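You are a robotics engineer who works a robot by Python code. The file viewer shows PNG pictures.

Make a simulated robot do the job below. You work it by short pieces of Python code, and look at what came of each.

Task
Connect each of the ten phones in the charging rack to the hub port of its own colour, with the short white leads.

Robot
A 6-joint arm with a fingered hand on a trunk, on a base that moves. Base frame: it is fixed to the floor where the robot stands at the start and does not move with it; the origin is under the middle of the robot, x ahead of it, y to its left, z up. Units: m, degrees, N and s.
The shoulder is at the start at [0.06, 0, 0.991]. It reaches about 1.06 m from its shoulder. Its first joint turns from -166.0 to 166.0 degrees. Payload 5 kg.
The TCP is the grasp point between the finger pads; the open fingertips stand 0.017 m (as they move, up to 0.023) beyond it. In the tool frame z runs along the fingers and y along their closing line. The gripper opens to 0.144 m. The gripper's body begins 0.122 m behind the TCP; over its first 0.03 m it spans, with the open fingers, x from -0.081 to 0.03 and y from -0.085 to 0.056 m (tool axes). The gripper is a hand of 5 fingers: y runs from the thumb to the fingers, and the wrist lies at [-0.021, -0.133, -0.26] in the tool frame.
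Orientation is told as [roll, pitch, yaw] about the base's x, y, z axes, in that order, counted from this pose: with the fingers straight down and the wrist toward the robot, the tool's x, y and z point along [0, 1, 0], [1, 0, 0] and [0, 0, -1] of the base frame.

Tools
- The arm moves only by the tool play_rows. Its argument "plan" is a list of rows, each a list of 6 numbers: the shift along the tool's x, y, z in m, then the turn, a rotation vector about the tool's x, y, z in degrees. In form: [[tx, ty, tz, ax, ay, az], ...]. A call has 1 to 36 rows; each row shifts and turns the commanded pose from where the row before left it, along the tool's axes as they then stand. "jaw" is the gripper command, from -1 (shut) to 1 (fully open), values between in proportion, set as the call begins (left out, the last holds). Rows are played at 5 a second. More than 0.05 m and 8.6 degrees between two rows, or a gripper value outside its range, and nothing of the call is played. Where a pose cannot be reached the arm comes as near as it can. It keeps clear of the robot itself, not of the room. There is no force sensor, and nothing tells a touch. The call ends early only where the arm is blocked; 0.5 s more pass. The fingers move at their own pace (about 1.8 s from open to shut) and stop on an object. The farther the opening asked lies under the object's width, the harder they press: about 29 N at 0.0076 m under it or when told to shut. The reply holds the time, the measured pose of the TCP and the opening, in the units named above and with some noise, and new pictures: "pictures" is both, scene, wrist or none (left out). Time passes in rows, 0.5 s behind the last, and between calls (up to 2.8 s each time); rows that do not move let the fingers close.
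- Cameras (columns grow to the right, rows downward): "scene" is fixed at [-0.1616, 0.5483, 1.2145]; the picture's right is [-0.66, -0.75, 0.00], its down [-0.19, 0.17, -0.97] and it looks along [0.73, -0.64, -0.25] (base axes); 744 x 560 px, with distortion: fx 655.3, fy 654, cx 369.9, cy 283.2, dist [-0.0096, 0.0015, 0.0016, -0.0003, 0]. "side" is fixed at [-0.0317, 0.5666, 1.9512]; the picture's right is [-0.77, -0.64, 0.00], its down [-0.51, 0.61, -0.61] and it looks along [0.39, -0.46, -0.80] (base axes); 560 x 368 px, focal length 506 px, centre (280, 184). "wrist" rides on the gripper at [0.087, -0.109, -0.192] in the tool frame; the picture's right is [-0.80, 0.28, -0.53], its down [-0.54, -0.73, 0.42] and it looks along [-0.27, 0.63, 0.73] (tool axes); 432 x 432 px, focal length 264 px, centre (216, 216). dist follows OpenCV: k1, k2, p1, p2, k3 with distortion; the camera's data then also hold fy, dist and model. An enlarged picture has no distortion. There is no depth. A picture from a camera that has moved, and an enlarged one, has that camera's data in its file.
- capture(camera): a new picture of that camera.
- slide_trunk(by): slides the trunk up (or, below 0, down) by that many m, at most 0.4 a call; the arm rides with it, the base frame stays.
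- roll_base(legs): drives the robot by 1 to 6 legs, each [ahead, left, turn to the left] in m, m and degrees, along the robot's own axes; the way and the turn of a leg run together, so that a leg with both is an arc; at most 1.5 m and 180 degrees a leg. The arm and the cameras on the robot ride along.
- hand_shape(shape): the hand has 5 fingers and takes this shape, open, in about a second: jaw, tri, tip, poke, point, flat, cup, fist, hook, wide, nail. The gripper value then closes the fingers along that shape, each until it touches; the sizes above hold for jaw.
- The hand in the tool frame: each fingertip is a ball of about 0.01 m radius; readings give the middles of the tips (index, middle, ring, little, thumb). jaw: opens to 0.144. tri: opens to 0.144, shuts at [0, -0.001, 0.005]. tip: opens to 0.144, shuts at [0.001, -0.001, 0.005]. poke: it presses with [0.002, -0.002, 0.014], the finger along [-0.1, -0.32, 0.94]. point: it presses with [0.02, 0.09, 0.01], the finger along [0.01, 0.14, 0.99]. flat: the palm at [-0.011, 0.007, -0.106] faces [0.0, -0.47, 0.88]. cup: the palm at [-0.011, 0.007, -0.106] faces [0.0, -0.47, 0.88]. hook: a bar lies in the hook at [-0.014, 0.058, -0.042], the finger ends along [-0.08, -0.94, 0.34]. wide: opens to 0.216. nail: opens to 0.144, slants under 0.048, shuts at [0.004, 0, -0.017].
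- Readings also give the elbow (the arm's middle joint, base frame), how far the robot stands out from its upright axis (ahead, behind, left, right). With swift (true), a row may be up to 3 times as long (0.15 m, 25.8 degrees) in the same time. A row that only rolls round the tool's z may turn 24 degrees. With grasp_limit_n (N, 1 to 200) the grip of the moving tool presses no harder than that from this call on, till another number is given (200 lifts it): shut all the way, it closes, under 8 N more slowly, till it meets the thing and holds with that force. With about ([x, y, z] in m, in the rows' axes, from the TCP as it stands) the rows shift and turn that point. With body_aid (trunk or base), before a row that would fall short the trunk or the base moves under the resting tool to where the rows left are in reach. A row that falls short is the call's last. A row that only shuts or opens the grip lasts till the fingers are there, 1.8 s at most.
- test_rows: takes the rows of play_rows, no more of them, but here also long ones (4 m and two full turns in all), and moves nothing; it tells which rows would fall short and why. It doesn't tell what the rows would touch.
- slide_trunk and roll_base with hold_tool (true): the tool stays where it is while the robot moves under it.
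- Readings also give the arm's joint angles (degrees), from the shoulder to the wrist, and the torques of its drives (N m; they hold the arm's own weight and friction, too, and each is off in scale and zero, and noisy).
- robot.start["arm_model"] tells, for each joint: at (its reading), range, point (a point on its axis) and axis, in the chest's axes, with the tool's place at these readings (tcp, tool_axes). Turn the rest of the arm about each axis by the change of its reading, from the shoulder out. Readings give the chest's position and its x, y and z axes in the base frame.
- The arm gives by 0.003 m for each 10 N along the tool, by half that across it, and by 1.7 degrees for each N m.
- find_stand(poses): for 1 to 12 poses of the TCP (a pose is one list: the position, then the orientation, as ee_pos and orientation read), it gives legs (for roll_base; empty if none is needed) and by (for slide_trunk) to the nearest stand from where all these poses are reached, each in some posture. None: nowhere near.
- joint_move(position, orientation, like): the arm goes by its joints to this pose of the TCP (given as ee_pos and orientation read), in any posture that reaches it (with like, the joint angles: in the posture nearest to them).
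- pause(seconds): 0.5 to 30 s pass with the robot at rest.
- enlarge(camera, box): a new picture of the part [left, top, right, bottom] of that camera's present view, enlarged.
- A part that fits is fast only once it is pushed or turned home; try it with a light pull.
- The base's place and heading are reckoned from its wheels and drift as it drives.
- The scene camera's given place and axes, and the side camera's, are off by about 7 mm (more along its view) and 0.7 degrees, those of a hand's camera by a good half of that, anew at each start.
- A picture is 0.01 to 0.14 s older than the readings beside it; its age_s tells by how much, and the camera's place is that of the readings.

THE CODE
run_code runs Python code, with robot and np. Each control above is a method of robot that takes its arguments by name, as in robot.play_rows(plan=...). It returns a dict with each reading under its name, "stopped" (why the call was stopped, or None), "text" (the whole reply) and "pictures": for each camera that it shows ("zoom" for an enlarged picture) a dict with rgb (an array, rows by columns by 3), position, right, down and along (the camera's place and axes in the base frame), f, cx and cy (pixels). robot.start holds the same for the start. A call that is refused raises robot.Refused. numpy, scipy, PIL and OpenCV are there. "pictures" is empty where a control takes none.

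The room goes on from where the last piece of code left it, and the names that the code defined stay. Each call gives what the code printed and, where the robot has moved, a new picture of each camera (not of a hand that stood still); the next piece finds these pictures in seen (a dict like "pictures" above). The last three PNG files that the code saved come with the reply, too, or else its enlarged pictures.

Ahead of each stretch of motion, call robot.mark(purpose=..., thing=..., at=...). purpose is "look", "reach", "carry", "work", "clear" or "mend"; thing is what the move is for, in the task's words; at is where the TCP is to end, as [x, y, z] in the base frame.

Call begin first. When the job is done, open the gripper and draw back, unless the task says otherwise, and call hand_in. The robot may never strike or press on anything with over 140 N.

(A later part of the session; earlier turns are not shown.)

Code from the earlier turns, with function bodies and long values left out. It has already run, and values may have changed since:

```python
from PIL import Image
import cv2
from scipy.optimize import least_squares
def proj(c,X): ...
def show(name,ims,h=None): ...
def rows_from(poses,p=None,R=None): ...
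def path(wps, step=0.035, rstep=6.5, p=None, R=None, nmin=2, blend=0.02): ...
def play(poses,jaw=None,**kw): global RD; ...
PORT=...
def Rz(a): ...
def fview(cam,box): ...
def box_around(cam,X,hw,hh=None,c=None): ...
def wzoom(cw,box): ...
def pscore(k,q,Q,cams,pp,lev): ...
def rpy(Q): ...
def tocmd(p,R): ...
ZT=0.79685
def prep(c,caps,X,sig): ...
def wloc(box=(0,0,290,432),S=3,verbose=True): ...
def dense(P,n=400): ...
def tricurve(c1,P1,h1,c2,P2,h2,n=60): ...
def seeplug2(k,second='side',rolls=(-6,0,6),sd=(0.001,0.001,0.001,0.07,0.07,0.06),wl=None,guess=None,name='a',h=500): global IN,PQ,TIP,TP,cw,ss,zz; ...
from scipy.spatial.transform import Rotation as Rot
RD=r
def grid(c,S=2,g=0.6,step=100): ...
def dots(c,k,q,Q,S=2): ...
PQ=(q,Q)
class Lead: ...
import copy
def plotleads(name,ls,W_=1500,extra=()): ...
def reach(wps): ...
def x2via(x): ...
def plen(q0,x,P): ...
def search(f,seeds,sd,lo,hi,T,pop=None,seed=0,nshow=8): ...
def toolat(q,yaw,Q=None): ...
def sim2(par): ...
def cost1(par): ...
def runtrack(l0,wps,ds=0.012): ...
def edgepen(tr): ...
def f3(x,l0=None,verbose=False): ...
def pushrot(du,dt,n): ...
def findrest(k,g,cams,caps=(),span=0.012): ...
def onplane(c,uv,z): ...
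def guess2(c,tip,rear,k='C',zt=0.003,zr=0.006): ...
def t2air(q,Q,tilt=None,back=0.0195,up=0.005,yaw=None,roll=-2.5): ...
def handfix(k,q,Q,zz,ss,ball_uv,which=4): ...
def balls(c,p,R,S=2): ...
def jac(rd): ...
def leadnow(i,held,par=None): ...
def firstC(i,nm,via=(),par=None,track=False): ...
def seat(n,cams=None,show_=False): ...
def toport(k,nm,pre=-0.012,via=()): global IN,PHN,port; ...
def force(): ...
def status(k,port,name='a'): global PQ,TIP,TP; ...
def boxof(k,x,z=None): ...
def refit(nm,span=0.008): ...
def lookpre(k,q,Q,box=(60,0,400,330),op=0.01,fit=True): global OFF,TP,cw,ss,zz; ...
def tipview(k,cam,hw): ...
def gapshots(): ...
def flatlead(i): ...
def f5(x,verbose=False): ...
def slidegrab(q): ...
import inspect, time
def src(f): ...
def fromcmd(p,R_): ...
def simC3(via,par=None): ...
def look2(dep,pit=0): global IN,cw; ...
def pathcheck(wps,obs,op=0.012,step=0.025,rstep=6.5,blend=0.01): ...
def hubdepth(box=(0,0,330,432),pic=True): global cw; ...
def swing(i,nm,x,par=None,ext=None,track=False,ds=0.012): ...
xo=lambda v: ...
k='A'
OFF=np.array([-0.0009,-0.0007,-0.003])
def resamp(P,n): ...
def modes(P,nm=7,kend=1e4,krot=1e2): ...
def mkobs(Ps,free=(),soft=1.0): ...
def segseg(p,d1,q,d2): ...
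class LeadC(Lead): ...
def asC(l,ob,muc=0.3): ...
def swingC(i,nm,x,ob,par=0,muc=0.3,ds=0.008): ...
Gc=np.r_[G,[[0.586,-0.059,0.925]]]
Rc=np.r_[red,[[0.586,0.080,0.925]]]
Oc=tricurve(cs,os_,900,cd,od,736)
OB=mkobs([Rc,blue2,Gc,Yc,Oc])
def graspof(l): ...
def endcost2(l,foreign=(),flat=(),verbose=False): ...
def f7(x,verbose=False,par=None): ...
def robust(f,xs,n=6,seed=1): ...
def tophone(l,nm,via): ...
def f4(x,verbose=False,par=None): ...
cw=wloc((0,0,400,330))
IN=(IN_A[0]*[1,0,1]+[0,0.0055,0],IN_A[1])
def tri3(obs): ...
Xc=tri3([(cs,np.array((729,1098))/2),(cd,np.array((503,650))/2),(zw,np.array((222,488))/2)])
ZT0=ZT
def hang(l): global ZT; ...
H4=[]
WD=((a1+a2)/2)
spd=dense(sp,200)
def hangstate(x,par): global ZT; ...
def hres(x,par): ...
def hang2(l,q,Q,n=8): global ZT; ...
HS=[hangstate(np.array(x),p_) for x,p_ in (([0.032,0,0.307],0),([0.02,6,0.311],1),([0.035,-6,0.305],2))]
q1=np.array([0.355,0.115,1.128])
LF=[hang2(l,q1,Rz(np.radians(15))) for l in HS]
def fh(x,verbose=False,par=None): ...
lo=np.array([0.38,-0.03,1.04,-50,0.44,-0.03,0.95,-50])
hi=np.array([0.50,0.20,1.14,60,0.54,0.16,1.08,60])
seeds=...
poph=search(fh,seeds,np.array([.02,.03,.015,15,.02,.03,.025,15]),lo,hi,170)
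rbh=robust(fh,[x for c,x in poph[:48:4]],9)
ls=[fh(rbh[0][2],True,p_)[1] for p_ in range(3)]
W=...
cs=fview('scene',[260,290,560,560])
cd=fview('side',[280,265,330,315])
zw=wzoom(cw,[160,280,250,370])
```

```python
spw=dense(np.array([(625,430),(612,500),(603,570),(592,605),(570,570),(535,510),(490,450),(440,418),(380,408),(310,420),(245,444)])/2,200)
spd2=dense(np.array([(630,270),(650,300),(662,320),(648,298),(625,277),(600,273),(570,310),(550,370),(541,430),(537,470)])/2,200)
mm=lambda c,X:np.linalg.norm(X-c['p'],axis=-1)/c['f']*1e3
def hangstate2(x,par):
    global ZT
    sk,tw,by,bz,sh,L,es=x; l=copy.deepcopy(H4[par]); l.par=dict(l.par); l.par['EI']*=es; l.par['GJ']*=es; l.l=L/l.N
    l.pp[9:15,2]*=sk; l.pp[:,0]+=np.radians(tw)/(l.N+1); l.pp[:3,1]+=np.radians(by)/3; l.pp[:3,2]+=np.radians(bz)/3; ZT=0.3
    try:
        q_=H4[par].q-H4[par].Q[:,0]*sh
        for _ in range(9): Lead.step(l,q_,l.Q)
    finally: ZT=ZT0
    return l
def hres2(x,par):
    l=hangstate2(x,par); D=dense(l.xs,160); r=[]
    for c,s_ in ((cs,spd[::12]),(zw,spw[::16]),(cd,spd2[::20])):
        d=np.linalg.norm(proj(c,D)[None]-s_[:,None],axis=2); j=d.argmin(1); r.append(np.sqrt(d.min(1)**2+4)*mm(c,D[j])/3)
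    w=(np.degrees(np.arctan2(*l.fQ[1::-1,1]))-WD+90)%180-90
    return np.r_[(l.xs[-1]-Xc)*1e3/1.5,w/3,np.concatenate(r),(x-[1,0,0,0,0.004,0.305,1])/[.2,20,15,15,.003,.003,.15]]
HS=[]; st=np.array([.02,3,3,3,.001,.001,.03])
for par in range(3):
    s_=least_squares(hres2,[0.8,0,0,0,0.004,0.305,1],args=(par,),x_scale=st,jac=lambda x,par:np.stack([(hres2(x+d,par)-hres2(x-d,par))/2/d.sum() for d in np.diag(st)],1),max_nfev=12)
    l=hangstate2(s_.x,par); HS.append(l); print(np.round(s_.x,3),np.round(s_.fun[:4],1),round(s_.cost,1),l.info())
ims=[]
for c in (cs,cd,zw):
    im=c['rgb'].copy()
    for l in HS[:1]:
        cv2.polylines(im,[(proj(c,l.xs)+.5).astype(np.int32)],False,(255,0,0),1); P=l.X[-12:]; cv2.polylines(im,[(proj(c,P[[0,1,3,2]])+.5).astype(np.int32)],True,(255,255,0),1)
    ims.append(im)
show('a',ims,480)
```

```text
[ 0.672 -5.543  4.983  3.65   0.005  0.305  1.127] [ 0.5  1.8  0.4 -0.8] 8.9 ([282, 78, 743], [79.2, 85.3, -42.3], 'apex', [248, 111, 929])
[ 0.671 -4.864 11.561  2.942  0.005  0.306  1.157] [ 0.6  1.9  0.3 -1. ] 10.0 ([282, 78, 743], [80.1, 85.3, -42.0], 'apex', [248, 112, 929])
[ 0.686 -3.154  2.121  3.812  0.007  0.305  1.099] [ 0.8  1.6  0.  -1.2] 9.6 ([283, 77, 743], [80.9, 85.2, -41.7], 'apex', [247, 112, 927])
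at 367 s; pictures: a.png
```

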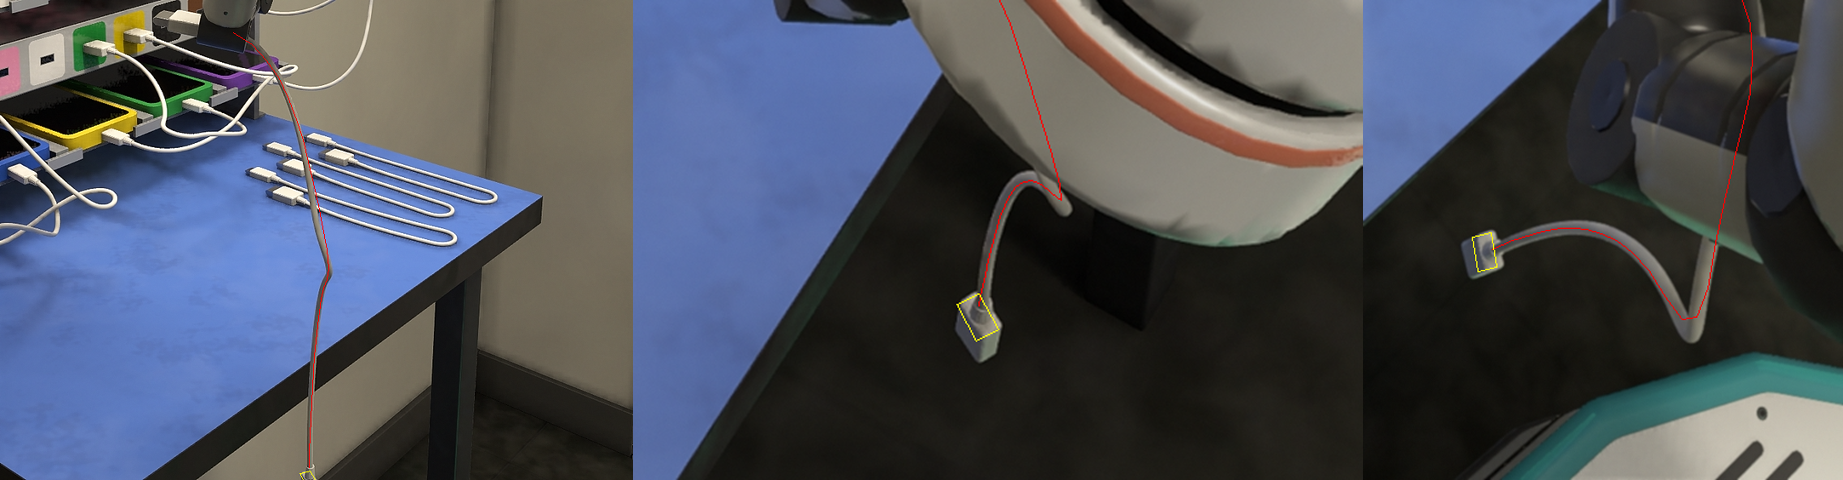

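```python
HS=[hangstate2(np.array(x),p_) for x,p_ in (([0.672,-5,5,3.6,.005,.305,1.12],0),([0.71,2,8,3,.005,.306,1.15],1),([0.64,-10,2,4,.006,.305,1.1],2))]
q1=np.array([0.35,0.115,1.122]); LF=[hang2(l,q1-[0.005,0,0],Rz(np.radians(15))) for l in HS]
for l in LF: print(l.info(),round(l.X[:,2].min()*1e3))
def fh(x,verbose=False,par=None):
    P=PORT['Hpink']-[0.011,0,0]
    try: l=asC(LF[np.random.randint(3) if par is None else par],OB,np.random.choice([.2,.4,.7])).go([(a-[0.005,0,0],b) for a,b in x2via(np.array(x))]+[(P-[0.037,0,0],0),(P,0)],ds=0.01,dr=4)
    except np.linalg.LinAlgError: return 1e3
    T=np.array(l.tr)[:,-4:].mean(1); T=T[T[:,2]<ZT+0.006]; ed=(min(T[:,0].min()-.35,0)/.008)**2 if len(T) else 0
    c=endcost2(l,l.loops(),(),verbose)+ed+(l.amax/0.025)**2+plen(q1,x,PORT['Hpink'])/0.12+(max(0.02-l.fq[1],0)/0.04)**2+2*(l.fQ[2,2]<0)
    return (c,l) if verbose else c
def f3(f,sd=(.006,.008,.004,4)):
    def g(x):
        cs_=[]
        for p_ in range(3):
            cs_.append(f(x+np.tile(sd,len(x)//4)*np.random.randn(len(x)),False,p_))
            if cs_[-1]>25: break
        return 0.5*np.mean(cs_)+0.5*max(cs_)
    return g
seeds=[[0.43,0.07,1.114,0,0.534,0.078,1.062,0],[0.45,0.085,1.125,-3,0.54,0.094,1.06,-20],[0.42,0.10,1.11,0,0.50,0.11,1.05,-5],[0.42,0.07,1.11,10,0.50,0.12,1.04,10]]
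poph=search(f3(fh),seeds,np.array([.02,.03,.015,15,.02,.03,.025,15]),lo,hi,220)
rbh=robust(fh,[x for c,x in poph[:8]],9)
```

```text
([294, 83, 828], [79.9, 85.4, -52.4], 'apex', [266, 120, 1002]) 811
([292, 81, 832], [82.9, 85.1, -50.9], 'apex', [261, 120, 1005]) 815
([296, 84, 826], [77.5, 85.6, -51.1], 'apex', [268, 119, 1000]) 808
271
6.0 [([442, 128, 1113], -24), ([515, 79, 1040], 6)]
6.0 [([434, 133, 1120], -14), ([514, 78, 1021], 5)]
6.0 [([435, 134, 1120], -16), ([508, 80, 1018], -2)]
6.0 [([429, 147, 1117], -12), ([512, 85, 1016], 2)]
6.0 [([435, 145, 1118], -16), ([514, 76, 1017], 1)]
6.0 [([435, 144, 1118], -12), ([512, 80, 1021], 4)]
6.0 [([439, 138, 1121], -16), ([506, 82, 1025], 5)]
6.0 [([428, 141, 1119], -4), ([524, 59, 1009], 9)]
6.0 6.2 [([439, 138, 1121], -16), ([506, 82, 1025], 5)] 384,109,r178,y134 374,93,r179,y141 369,113,r179,y137 370,113,r179,y137 383,99,r179,y137 368,123,r179,y136 375,97,r179,y137 381,105,r178,y137 370,99,r179,y139
6.1 6.4 [([435, 134, 1120], -16), ([508, 80, 1018], -2)] 374,108,r179,y137 381,121,r179,y135 367,101,r179,y139 378,90,r179,y137 381,107,r178,y137 370,103,r179,y138 382,121,r178,y133 370,106,r179,y141 362,122,r-179,y138
6.1 6.3 [([434, 133, 1120], -14), ([514, 78, 1021], 5)] 373,114,r179,y136 374,97,r179,y140 373,109,r178,y136 367,98,r179,y140 372,104,r179,y140 374,101,r179,y136 377,92,r179,y137 367,105,r-180,y141 375,96,r179,y135
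6.1 6.4 [([429, 147, 1117], -12), ([512, 85, 1016], 2)] 377,108,r179,y136 363,125,r-179,y141 365,131,r-179,y136 362,113,r-179,y140 373,107,r179,y139 374,119,r179,y135 369,118,r180,y137 367,119,r-179,y140 358,104,r-179,y142
6.3 7.4 [([428, 141, 1119], -4), ([524, 59, 1009], 9)] 366,98,r179,y140 375,92,r179,y141 376,92,r179,y136 377,111,r179,y135 366,94,r180,y144 354,82,r-179,y146 372,89,r179,y139 380,98,r179,y138 357,96,r-179,y143
6.5 8.8 [([435, 144, 1118], -12), ([512, 80, 1021], 4)] 358,108,r-178,y142 378,109,r179,y138 370,103,r179,y138 372,111,r179,y137 366,107,r-179,y142 363,109,r179,y139 372,111,r179,y137 370,122,r-179,y139 377,111,r178,y135
6.5 8.9 [([442, 128, 1113], -24), ([515, 79, 1040], 6)] 380,103,r179,y135 387,108,r178,y134 370,98,r179,y137 377,105,r179,y136 370,96,r179,y142 365,90,r-180,y140 374,110,r179,y136 382,107,r178,y137 380,100,r178,y133
7.8 21.9 [([435, 145, 1118], -16), ([514, 76, 1017], 1)] 366,112,r-179,y139 373,113,r179,y139 368,124,r179,y136 389,110,r178,y132 373,108,r179,y139 370,119,r179,y136 349,99,r-178,y146 373,109,r179,y139 364,120,r180,y138
at 367 s; pictures: none, as the robot has not moved
```

```python
xh=np.array([0.437,0.136,1.120,-14,0.508,0.080,1.022,2])
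ls=[fh(xh,True,p_)[1] for p_ in range(3)]
plotleads('a',ls,extra=ls[0].loops()+[np.array(l.tr)[:,-4:].mean(1) for l in ls])
OFF=np.array([-0.002,-0.0012,-0.003]); INm=IN
W=[(lambda t:(t[0]-OFF,t[1]))(toolat(a,b)) for a,b in [(q1,15)]+x2via(xh)+[(PORT['Hpink']-[0.05,0,0],0)]]
print(reach(W))
pp=pathcheck(W,dict(red=dense(Rc,100),org=dense(Oc,100),grn=dense(Gc,100)),op=0,step=0.02,blend=0.012)
```

```text
([374, 107, 800], [179.3, -0.6, 137.6], 'apex', [388, 94, 800]) {'roll': 0.0, 'pitch': 0.0, 'yaw': 0.8, 'edge': 0.0, 'own': 0.0, 'for': 0.0, 'flat': 0.0, 'rack': 0.0}
([375, 104, 800], [179.3, -0.1, 139.9], 'apex', [390, 91, 800]) {'roll': 0.0, 'pitch': 0.0, 'yaw': 0.9, 'edge': 0.0, 'own': 0.0, 'for': 0.0, 'flat': 0.0, 'rack': 0.0}
([370, 107, 800], [179.2, -1.1, 138.4], 'apex', [384, 94, 799]) {'roll': 0.0, 'pitch': 0.0, 'yaw': 0.9, 'edge': 0.0, 'own': 0.0, 'for': 0.0, 'flat': 0.0, 'rack': 0.0}
would fall short: row 2, 3 (row 2: joint 5 at its end (1 is at the shoulder); short by 0.042 m and 13.0 degrees; another posture of the arm reaches the last pose; with body_aid the robot looks for a place from which the rows are i
[ 309  117 1034] 24 red ind 236 | org ind 211 | grn ind 227 rack 281.0 cam [ 310  241 1241]
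[ 310  116 1045] 23 red ind 242 | org ind 215 | grn ind 233 rack 282.5 cam [ 317  239 1252]
[ 313  116 1059] 21 red ind 250 | org ind 220 | grn ind 241 rack 284.9 cam [ 327  238 1266]
[ 315  115 1074] 20 red ind 259 | org ind 227 | grn ind 251 rack 288.3 cam [ 337  236 1281]
[ 318  114 1091] 18 red ind 270 | org ind 236 | grn ind 262 rack 293.0 cam [ 349  233 1299]
[ 323  114 1108] 16 red ind 281 | org ind 244 | grn ind 274 rack 297.1 cam [ 364  230 1315]
[ 337  119 1113] 10 red ind 278 | org ind 237 | grn ind 274 rack 287.6 cam [ 390  230 1320]
[ 358  126 1113] 4 red ind 270 | org ind 223 | grn ind 270 rack 269.7 cam [ 423  231 1320]
[ 379  134 1112] -3 red ind 263 | org ind 209 | grn ind 266 rack 248.9 cam [ 456  230 1320]
[ 401  142 1112] -10 red ind 253 | org thu 194 | grn ind 264 rack 227.2 cam [ 489  228 1319]
[ 418  141 1103] -12 red ind 236 | org thu 177 | grn ind 253 rack 207.4 cam [ 510  223 1311]
[ 430  130 1086] -10 red ind 213 | org thu 156 | grn ind 231 rack 190.2 cam [ 518  216 1293]
[ 442  119 1069] -7 red ind 190 | org thu 135 | grn ind 208 rack 174.0 cam [ 525  209 1276]
[ 454  108 1052] -4 red ind 168 | org thu 116 | grn ind 187 rack 158.3 cam [ 533  202 1259]
[ 466   97 1035] -1 red ind 147 | org thu 99 | grn ind 166 rack 139.5 cam [ 540  195 1242]
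[ 477   87 1018] 2 red ind 127 | org thu 84 | grn ind 146 rack 122.3 cam [ 546  188 1225]
[ 488   78 1002] 2 red ind 108 | org thu 68 | grn ind 128 rack 107.9 cam [ 556  180 1209]
[497  70 986] 2 red ind 90 | org thu 53 | grn ind 111 rack 94.1 cam [ 566  172 1193]
[506  63 970] 1 red thu 73 | org thu 41 | grn ind 96 rack 81.8 cam [ 576  165 1178]
[515  56 957] 1 red thu 57 | org thu 34 | grn ind 84 rack 72.4 cam [ 585  158 1164]
[522  50 944] 1 red thu 44 | org thu 33 | grn ind 72 rack 65.0 cam [ 593  151 1151]
[529  45 934] 1 red thu 34 | org thu 35 | grn ind 63 rack 58.6 cam [ 600  146 1141]
[534  41 925] 0 red thu 25 | org thu 37 | grn ind 55 rack 53.5 cam [ 605  142 1132]
[538  38 918] 0 red thu 19 | org thu 39 | grn ind 49 rack 50.3 cam [ 610  138 1125]
at 367 s; pictures: scene, wrist, side, a.png
```

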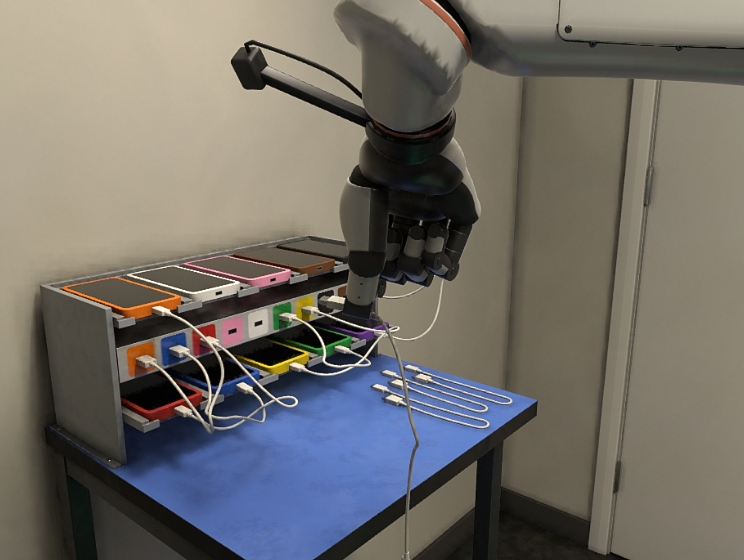

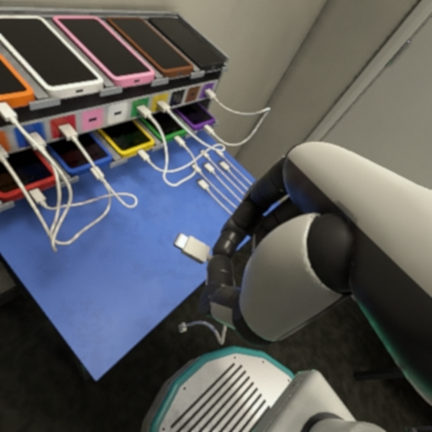

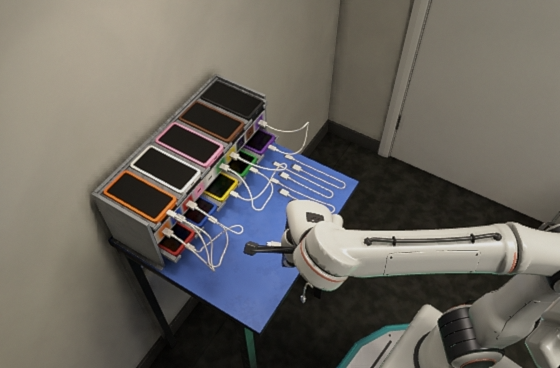

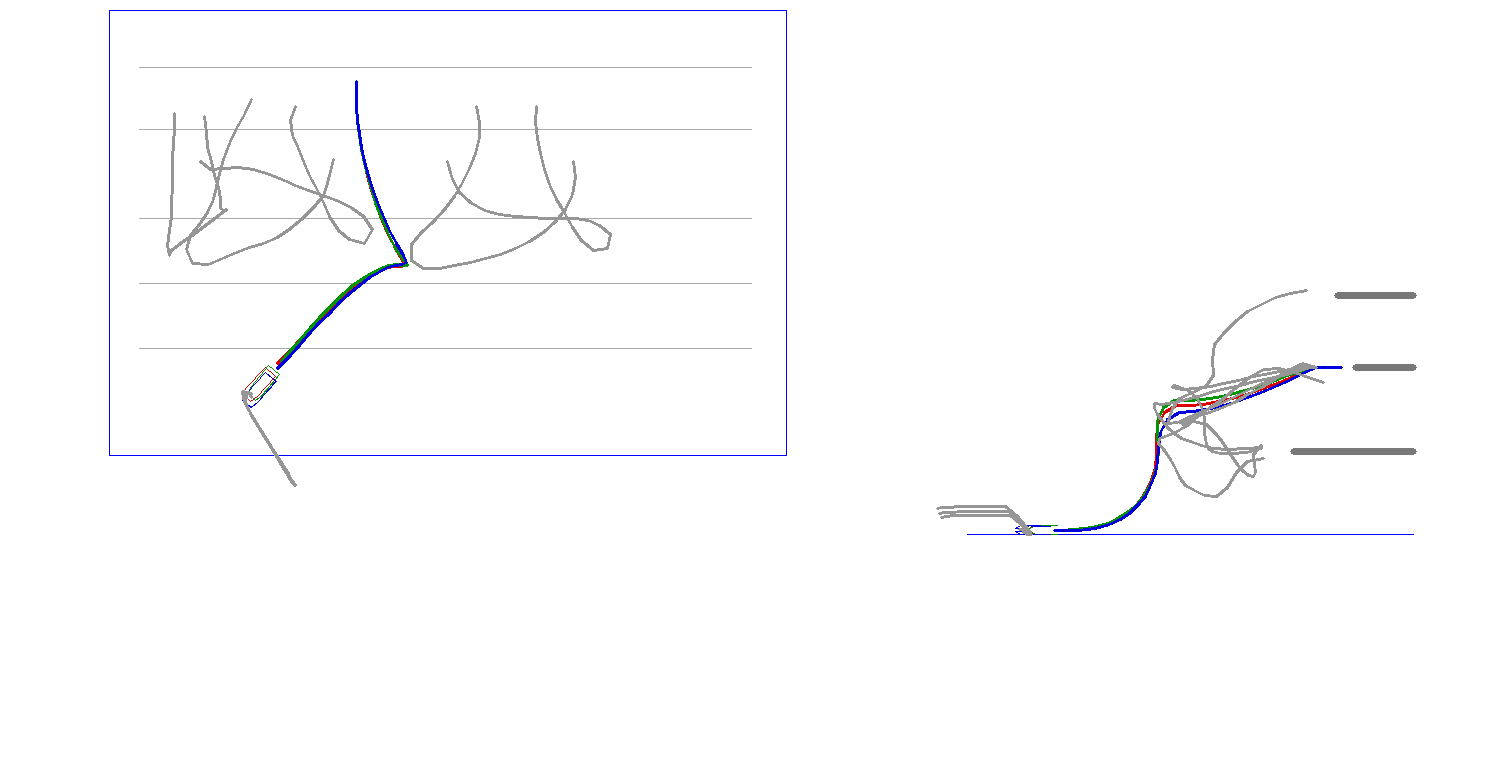

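```python
print(RD['trunk travel left (down, up)'],RD['joint angles']); print([ (j['range']) for j in robot.start['arm_model']['joints']] if 'joints' in robot.start['arm_model'] else robot.start['arm_model'])
def Qy(yaw,pit=0): return Rot.from_euler('yz',[-pit,yaw],degrees=True).as_matrix()
def WP(q,yaw,pit=0):
    t=toolat(q,0,Qy(yaw,pit)); return (t[0]-OFF,t[1])
for pa,pb in ((5,0),(10,3),(15,5),(20,8)):
    print(pa,reach([WP(q1,15,pa/2),WP(xh[:3],-14,pa),WP(xh[4:7],2,pb),WP(PORT['Hpink']-[0.05,0,0],0)])[:120])
print(robot.test_rows(plan=rows_from([tocmd(*w) for w in W]))['text'])
```

```text
[-0.28, 0.31] [-43.3, -17.1, 0.0, 104.6, -73.9, 107.7, 69.2]
{'at': [48.01, -13.88, 0.0, 90.28, -0.84, 93.57, -75.57], 'range': [[-164.0, 164.0], [-84.0, 118.0], [0.0, 0.0], [2.0, 147.0], [-164.0, 164.0], [-164.0, 164.0], [-172.0, 172.0]], 'point': [[0.0598, 0.0001, -0.1714], [0.0598, 0.0001, 0.0003], [0.0428, 0.019, 0.1033], [0.0284, 0.0349, 0.353], [0.1076, -0.053, 0.422], [0.289, -0.2546, 0.4877], [0.3311, -0.2546, 0.4318]], 'axis': [[0.0002, -0.0001, -1.0], [0.7433, 0.669, 0.0001], [0.0, 0.0, 0.0], [0.7433, 0.669, 0.0001], [0.6502, -0.7224, 0.2354], [0.9708, 0.2157, 0.1055], [0.602, -0.0001, -0.7985]], 'slides': [False, False, False, False, False, False, False], 'tcp': [0.4223, -0.2333, 0.2275], 'tool_axes': [[0.0001, 1.0, -0.0001], [1.0, -0.0001, 0.0002], [0.0002, -0.0001, -1.0]]}
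5 would fall short: row 2 (row 2: joint 5 at its end (1 is at the shoulder); short by 0.023 m and 7.0 degrees; another pos
10 ok
15 ok
20 ok
would fall short: row 2, 3 (row 2: joint 5 at its end (1 is at the shoulder); short by 0.042 m and 13.0 degrees; another posture of the arm reaches the last pose; with body_aid the robot looks for a place from which the rows are in reach)
fingertips at the last pose, as now bent (base frame): [[0.533, 0.103, 0.938], [0.509, 0.111, 1.004], [0.484, 0.111, 1.012], [0.467, 0.109, 1.018], [0.529, 0.119, 0.941]]
at 367 s; pictures: scene, wrist, side
```

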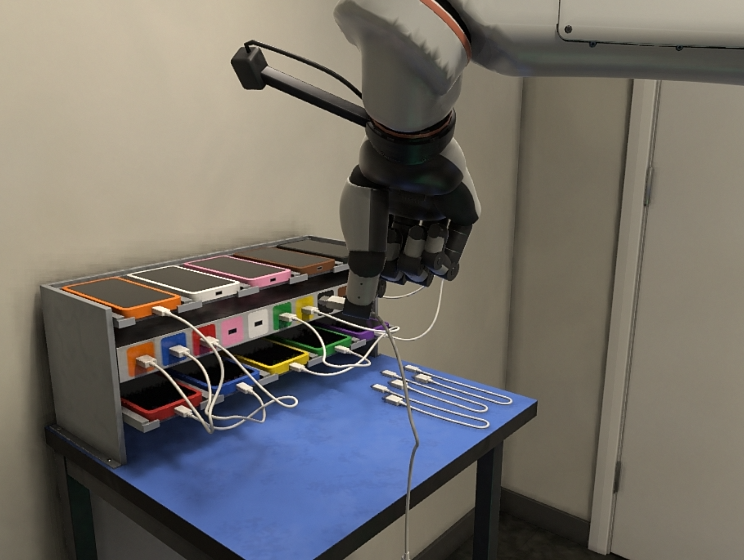

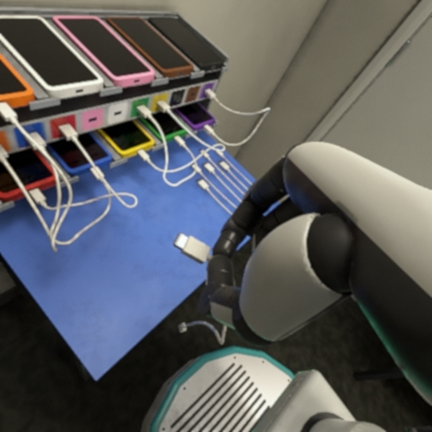

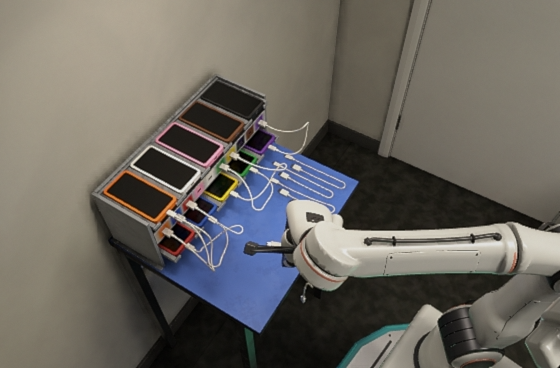

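```python
q1=np.array([0.35,0.115,1.126]); LF=[hang2(l,q1-[0.005,0,0],Qy(15,6)) for l in HS]
for l in LF: print(l.info(),round(l.X[:,2].min()*1e3))
def fh(x,verbose=False,par=None):
    P=PORT['Hpink']-[0.011,0,0]; V=x2via(np.array(x))
    l=asC(LF[np.random.randint(3) if par is None else par],OB,np.random.choice([.2,.4,.7])).go([(a-[0.005,0,0],Qy(b,pt)) for (a,b),pt in zip(V,(13,4))]+[(P-[0.037,0,0],0),(P,0)],ds=0.01,dr=4)
    T=np.array(l.tr)[:,-4:].mean(1); T=T[T[:,2]<ZT+0.006]; ed=(min(T[:,0].min()-.35,0)/.008)**2 if len(T) else 0
    c=endcost2(l,l.loops(),(),verbose)+ed+(l.amax/0.025)**2+plen(q1,x,PORT['Hpink'])/0.12+(max(0.02-l.fq[1],0)/0.04)**2+2*(l.fQ[2,2]<0)
    return (c,l) if verbose else c
rbh=robust(fh,[xh+np.array(d) for d in ([0,0,0.01,0,0,0,0,0],[-.008,0,0.01,0,0,0,0,0],[0,-.015,0.01,4,0,0,0,0],[0,0,0.012,0,0,-.01,0.01,0],[0,-.02,0.01,8,0,-.015,0.0,0],[0.005,-.01,0.012,0,0.005,-.015,0.01,0])],9)
x=rbh[0][2]; W=[WP(q1,15,6),WP(x[:3],x[3],13),WP(x[4:7],x[7],4),WP(PORT['Hpink']-[0.05,0,0],0)]
print(robot.test_rows(plan=rows_from(path([tocmd(*w) for w in W],step=0.02,blend=0.012)))['text'][:200])
```

```text
([295, 83, 830], [80.0, 85.4, -52.4], 'apex', [266, 120, 1004]) 813
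([292, 81, 834], [83.0, 85.1, -50.9], 'apex', [262, 120, 1007]) 817
([296, 84, 827], [77.6, 85.6, -51.0], 'apex', [268, 119, 1002]) 810
6.1 6.2 [([429, 136, 1130], -14), ([508, 80, 1022], 2)] 374,118,r179,y135 376,101,r179,y139 378,115,r178,y133 369,103,r179,y139 371,107,r179,y140 374,104,r178,y136 380,98,r179,y135 370,110,r-179,y140 375,100,r179,y135
6.1 6.7 [([437, 136, 1130], -14), ([508, 80, 1022], 2)] 385,103,r178,y133 389,108,r178,y134 378,103,r178,y135 383,110,r178,y133 374,97,r179,y141 371,96,r179,y137 380,114,r179,y134 389,111,r178,y134 388,105,r178,y130
6.3 7.0 [([437, 136, 1132], -14), ([508, 70, 1032], 2)] 393,97,r178,y130 377,115,r179,y137 380,124,r178,y132 378,106,r179,y136 388,101,r178,y135 392,112,r177,y130 385,108,r178,y133 381,112,r179,y136 375,100,r179,y135
6.5 7.0 [([442, 126, 1132], -14), ([513, 65, 1032], 2)] 372,99,r179,y138 393,93,r178,y135 386,94,r178,y132 385,98,r179,y134 380,95,r179,y138 378,97,r179,y134 387,98,r179,y133 384,107,r178,y136 393,98,r178,y129
6.6 8.2 [([437, 121, 1130], -10), ([508, 80, 1022], 2)] 382,93,r179,y135 389,106,r178,y134 376,87,r179,y136 388,76,r179,y135 391,93,r178,y136 379,89,r179,y135 392,105,r178,y131 377,91,r179,y140 370,108,r179,y137
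10.2 35.8 [([437, 116, 1130], -6), ([508, 65, 1022], 2)] 373,82,r179,y139 381,82,r179,y139 376,96,r179,y135 399,79,r178,y132 384,80,r179,y140 379,91,r179,y134 328,74,r6,y173 381,79,r179,y141 371,91,r179,y137
every row is in reach
fingertips at the last pose, as now bent (base frame): [[0.533, 0.103, 0.938], [0.509, 0.111, 1.004], [0.484, 0.11, 1.012], [0.467, 0.109, 1.017], [0.528, 0.119, 0.941]]
at 367 s; pictures: scene, wrist, side
```

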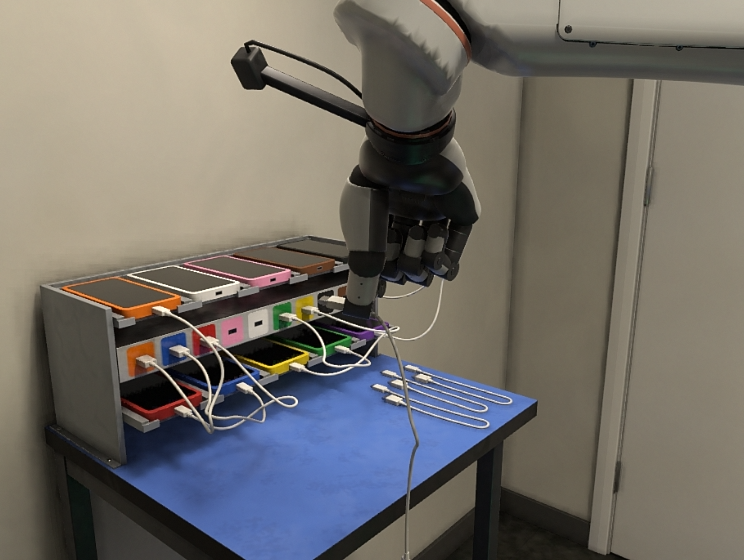

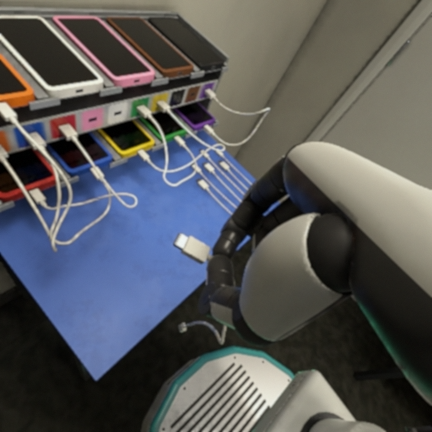

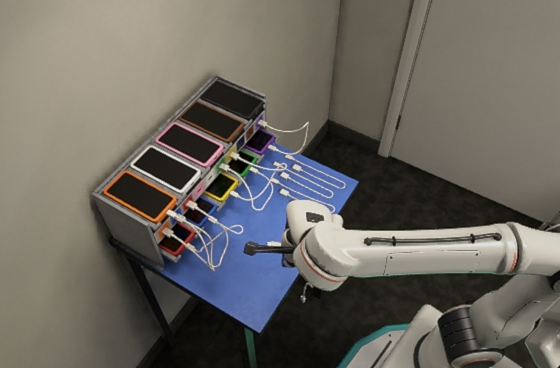

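```python
P=PORT['Hpink']-[0.011,0,0]; v3=(np.array([0.535,0.055,0.96]),22)
for p_ in range(3):
    l=asC(LF[p_],OB,.4).go([(x[:3]-[0.005,0,0],Qy(x[3],13)),(x[4:7]-[0.005,0,0],Qy(x[7],4)),(v3[0]-[0.005,0,0],Qy(22)),(P-[0.037,0,0],0),(P,0)],ds=0.01,dr=4); endcost2(l,l.loops(),(),True); ok=graspof(l)[4]
if abs(ok)<15:
    W=[WP(q1,15,6),WP(x[:3],x[3],13),WP(x[4:7],x[7],4),WP(*v3)]
    pp=path([tocmd(*w) for w in W],step=0.014,rstep=5,blend=0.01); print(len(pp))
    play(pp)
    IN=(IN[0]+[0.0005,-0.0015,-0.0028],IN[1])
    seeplug2(k,'scene',wl=wloc((0,0,380,330)),sd=(0.001,0.002,0.002,0.1,0.12,0.12))
```

```text
([372, 106, 800], [179.7, -0.2, 138.1], 'apex', [386, 93, 800]) {'roll': 0.0, 'pitch': 0.0, 'yaw': 0.8, 'edge': 0.0, 'own': 0.0, 'for': 0.0, 'flat': 0.0, 'rack': 0.0}
([377, 104, 800], [179.4, 0.3, 139.4], 'apex', [391, 91, 800]) {'roll': 0.0, 'pitch': 0.0, 'yaw': 0.9, 'edge': 0.0, 'own': 0.0, 'for': 0.0, 'flat': 0.0, 'rack': 0.0}
([371, 108, 800], [179.3, -0.7, 137.0], 'apex', [385, 95, 800]) {'roll': 0.0, 'pitch': 0.0, 'yaw': 0.8, 'edge': 0.0, 'own': 0.0, 'for': 0.0, 'flat': 0.0, 'rack': 0.0}
30
t 373.5 stop None cmd [511.8  54.  958.3] open 0.0001 tips [  4.5  12.7 -15.5   1.6  -4.9 -18.4] tq [0.78, -24.78, 0.61, -17.91, -2.43, -1.22, 0.07] chz 0.8706
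loc inliers 221 d [-0.4 -1.2 -0. ]
   [534.63  56.57 962.89] [ 1.2 -1.2 22.2] 16.0 -0.06
   [534.77  56.5  962.77] [ 1.6 -1.5 22.3] 15.9 0.06
   [534.85  56.47 962.84] [ 1.6 -1.  21.8] 15.4 0.24
  ref [534.86  56.42 962.71] [ 2.8 -1.8 22.6] du 0.14 n [68, 38] med 0.31 sd [0.09 0.05 0.07 0.39 0.18 0.2 ]
in hand [25.88  5.51 -6.59] [  0.  -11.7  -0.2] tip [553.08  64.01 963.33] tool-cmd [-2.45 -1.91 -4.18]
balls in plug frame [-21.8  -7.3   7.7] [-25.   10.3  10.4]
at 375 s; pictures: scene, wrist, side, a.png
```

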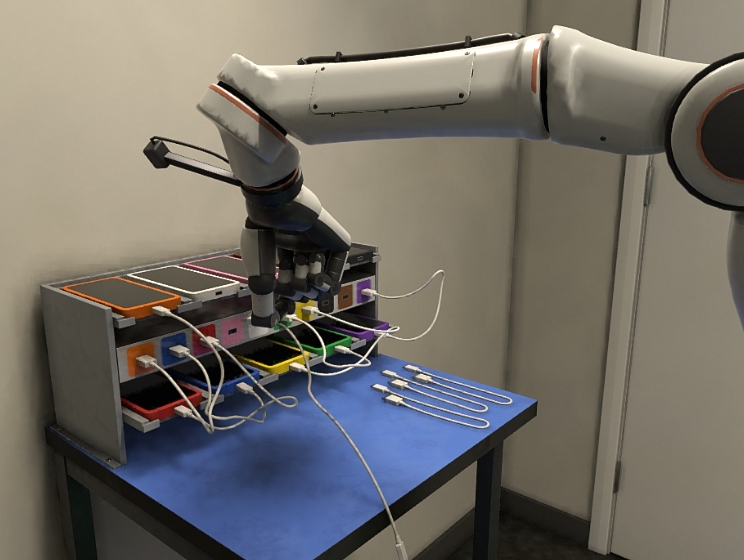

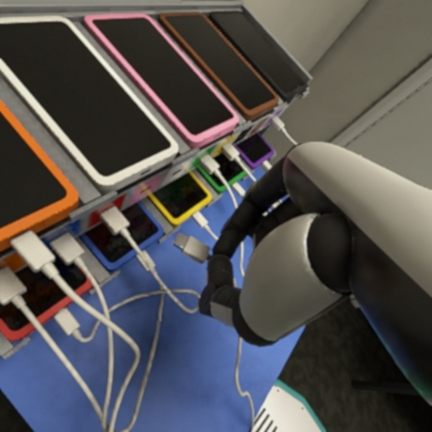

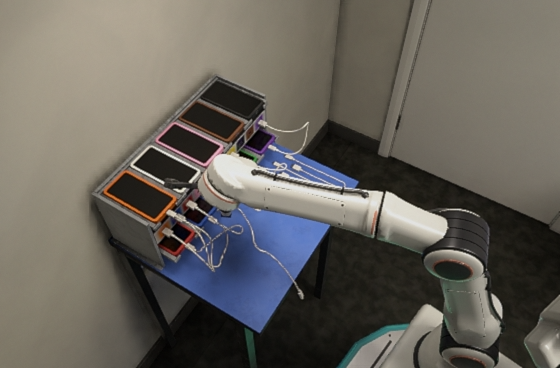

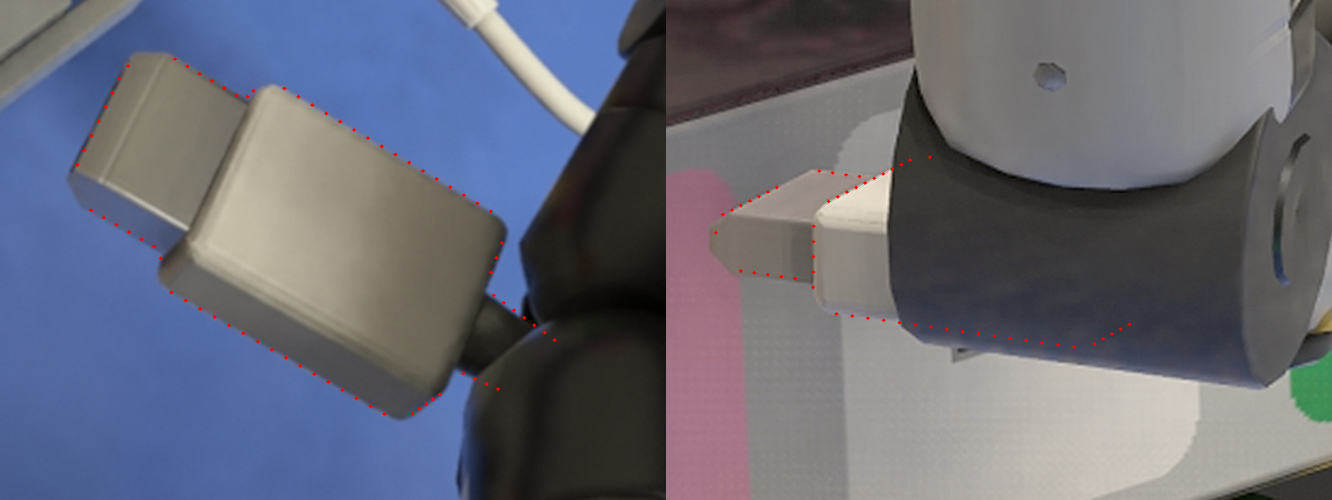

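```python
cs=fview('scene',[250,300,500,560]); cd=fview('side',[220,190,330,310])
Image.fromarray(grid(cs,2,0.8)).save('a.png'); Image.fromarray(grid(cd,2,0.7)).save('b.png')
```

```text
at 376 s; pictures: a.png, b.png
```

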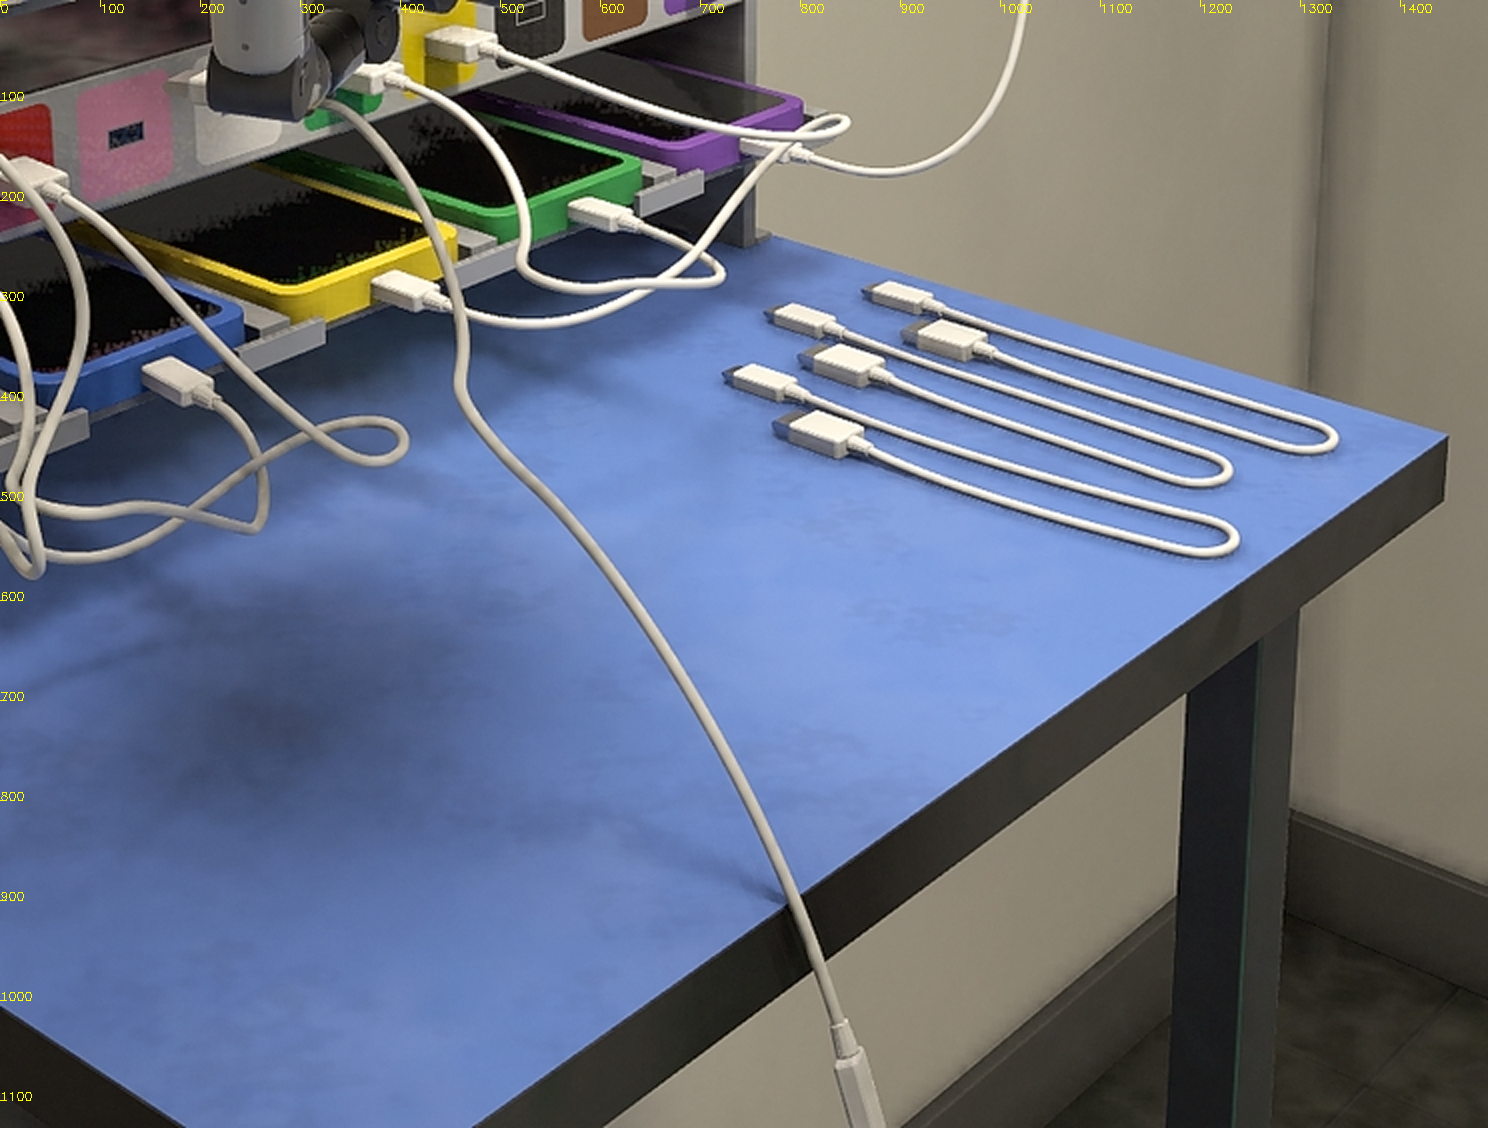

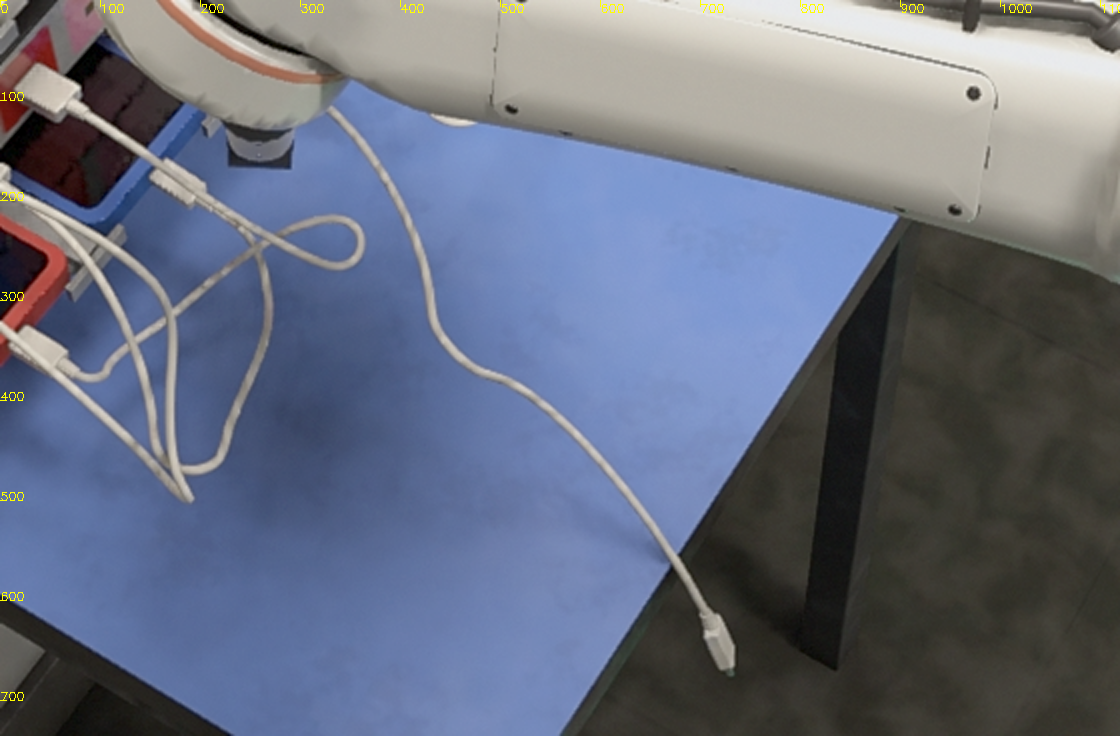

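```python
Xc=tri3([(cs,np.array((839,1024))/2),(cd,np.array((704,610))/2)])
cs2=fview('scene',box_around('scene',Xc-[0.01,0,0.01],24)); cd2=fview('side',box_around('side',Xc-[0.012,0,0.012],12))
def freefit(k,q0,Q0,cams,caps=(),sdp=0.002,sda=(0.6,0.15,0.15),seed=0):
    pp=[prep(c,caps,q0,(0.6,0.3)) for c in cams]; rs=np.random.RandomState(seed); mu=np.zeros(6); C=np.diag([sdp]*3+list(sda))**2
    un=lambda x:(q0+x[:3],Q0@Rot.from_rotvec([0,x[4],x[5]]).as_matrix()@Rot.from_rotvec([x[3],0,0]).as_matrix())
    for it in range(12):
        X=rs.multivariate_normal(mu,C,900 if it==0 else 200); sc=np.array([pscore(k,*un(x),cams,pp,int(it>6)) for x in X]); o=np.argsort(-sc)[:20]
        C=.4*C+.6*np.cov(X[o].T); mu=X[o].mean(0)
    q,Q=un(mu); print('free',np.round(q*1e3,1),rpy(Q),round(sc.max(),1)); return q,Q
Qg=Rot.from_euler('xyz',[0,42,160],degrees=True).as_matrix()
for s_ in range(2): qC,QC=freefit('C',Xc+Qg[:,0]*0.019,Qg,[cs2,cd2],seed=s_)
show('a',[dots(cs2,'C',qC,QC),dots(cd2,'C',qC,QC)],500)
```

```text
[299.   70.6 769.7] [np.float64(0.0), np.float64(0.0)]
free [290.   73.6 755.4] [-45.5  63.8 169.7] 29.8
free [290.6  72.5 752.5] [-40.3  64.1 171.1] 34.9
at 376 s; pictures: a.png
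```

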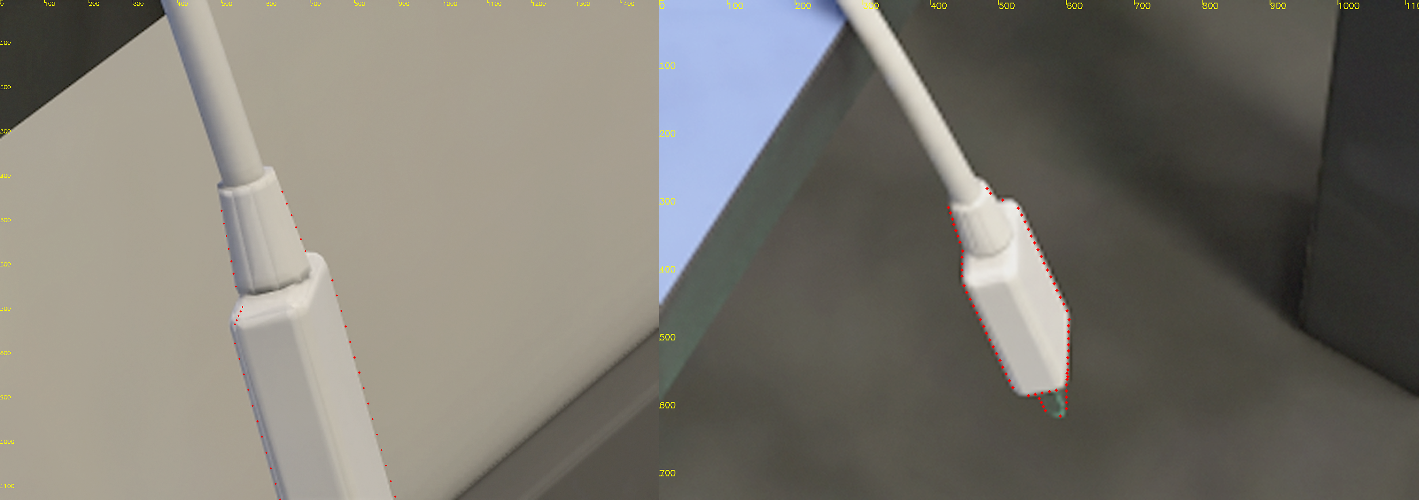

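```python
s1=[(330,103),(375,140),(415,195),(445,260),(462,330),(460,385),(475,425),(510,465),(560,512),(610,580),(670,670),(730,770),(790,895),(839,1024)]
s2=[(330,110),(365,150),(400,205),(422,260),(433,315),(455,355),(490,375),(530,397),(580,440),(630,500),(672,558),(704,610)]
CV=tricurve(cs,s1,1128,cd,s2,736); print(np.round(CV[::5]*1e3).astype(int).tolist(),np.linalg.norm(np.diff(CV,axis=0),axis=1).sum())
code=inspect.getsource(LeadC.step).replace("gap=X[:,2]-s.rad-ZT;","gap=X[:,2]-s.rad-ZT; gap=np.where((X[:,0]<0.317)|((X0[:,2]<ZT-0.002)&(X[:,0]<0.33)),0.05,gap);")
import textwrap; ns={}; exec(textwrap.dedent(code),globals(),ns); LeadC.step=ns['step']
def addedge(ob,v0=-0.08,v1=0.22):
    E=np.c_[np.full(26,0.320),np.linspace(v0,v1,26),np.full(26,ZT-0.003)]; n=len(ob['X'])
    return dict(X=np.r_[ob['X'],E],Phi=np.concatenate([ob['Phi'],np.zeros((26,)+ob['Phi'].shape[1:])]),seg=np.r_[ob['seg'],n+np.arange(25)])
OBE=addedge(OB); qn,Qn=PQ; qn=qn-Qn[:,0]*0.005
def dragged(x,par,muc=0.4):
    l=hangstate2(np.array([x[0],x[1],5,3.6,.005,.305,1.12]),par); return asC(l,OBE,muc).go([((0.42,0.10,1.02),10),((0.50,0.08,1.0),5),(qn,Qn)],ds=0.01,dr=4)
for x_ in ([0.67,-5],[0.5,-5],[0.35,-5]):
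    l=dragged(x_,0); e=np.linalg.norm(dense(l.xs,200)[None]-CV[:,None],axis=2).min(1); print(x_,l.info(),np.round(l.xs[-1]*1e3),round(e.mean()*1e3,1),round(e.max()*1e3,1))
plotleads('a',[dragged([0.67,-5],0),l],extra=[CV])
```

```text
[[490, 60, 969], [480, 44, 948], [457, 51, 932], [432, 67, 918], [412, 83, 903], [394, 79, 889], [381, 71, 871], [368, 66, 852], [351, 66, 836], [334, 68, 821], [320, 69, 804], [308, 70, 785]] 0.30515048737839456
[0.67, -5] ([292, 71, 754], [-13.7, 61.5, 173.9], 'apex', [301, 70, 771]) [301.  70. 771.] 4.7 21.4
[0.5, -5] ([292, 81, 750], [-23.2, 64.5, 170.8], 'apex', [300, 79, 767]) [300.  79. 767.] 5.9 21.5
[0.35, -5] ([290, 83, 744], [-24.6, 65.3, 167.9], 'apex', [298, 81, 762]) [298.  81. 762.] 8.2 21.9
at 376 s; pictures: a.png
```

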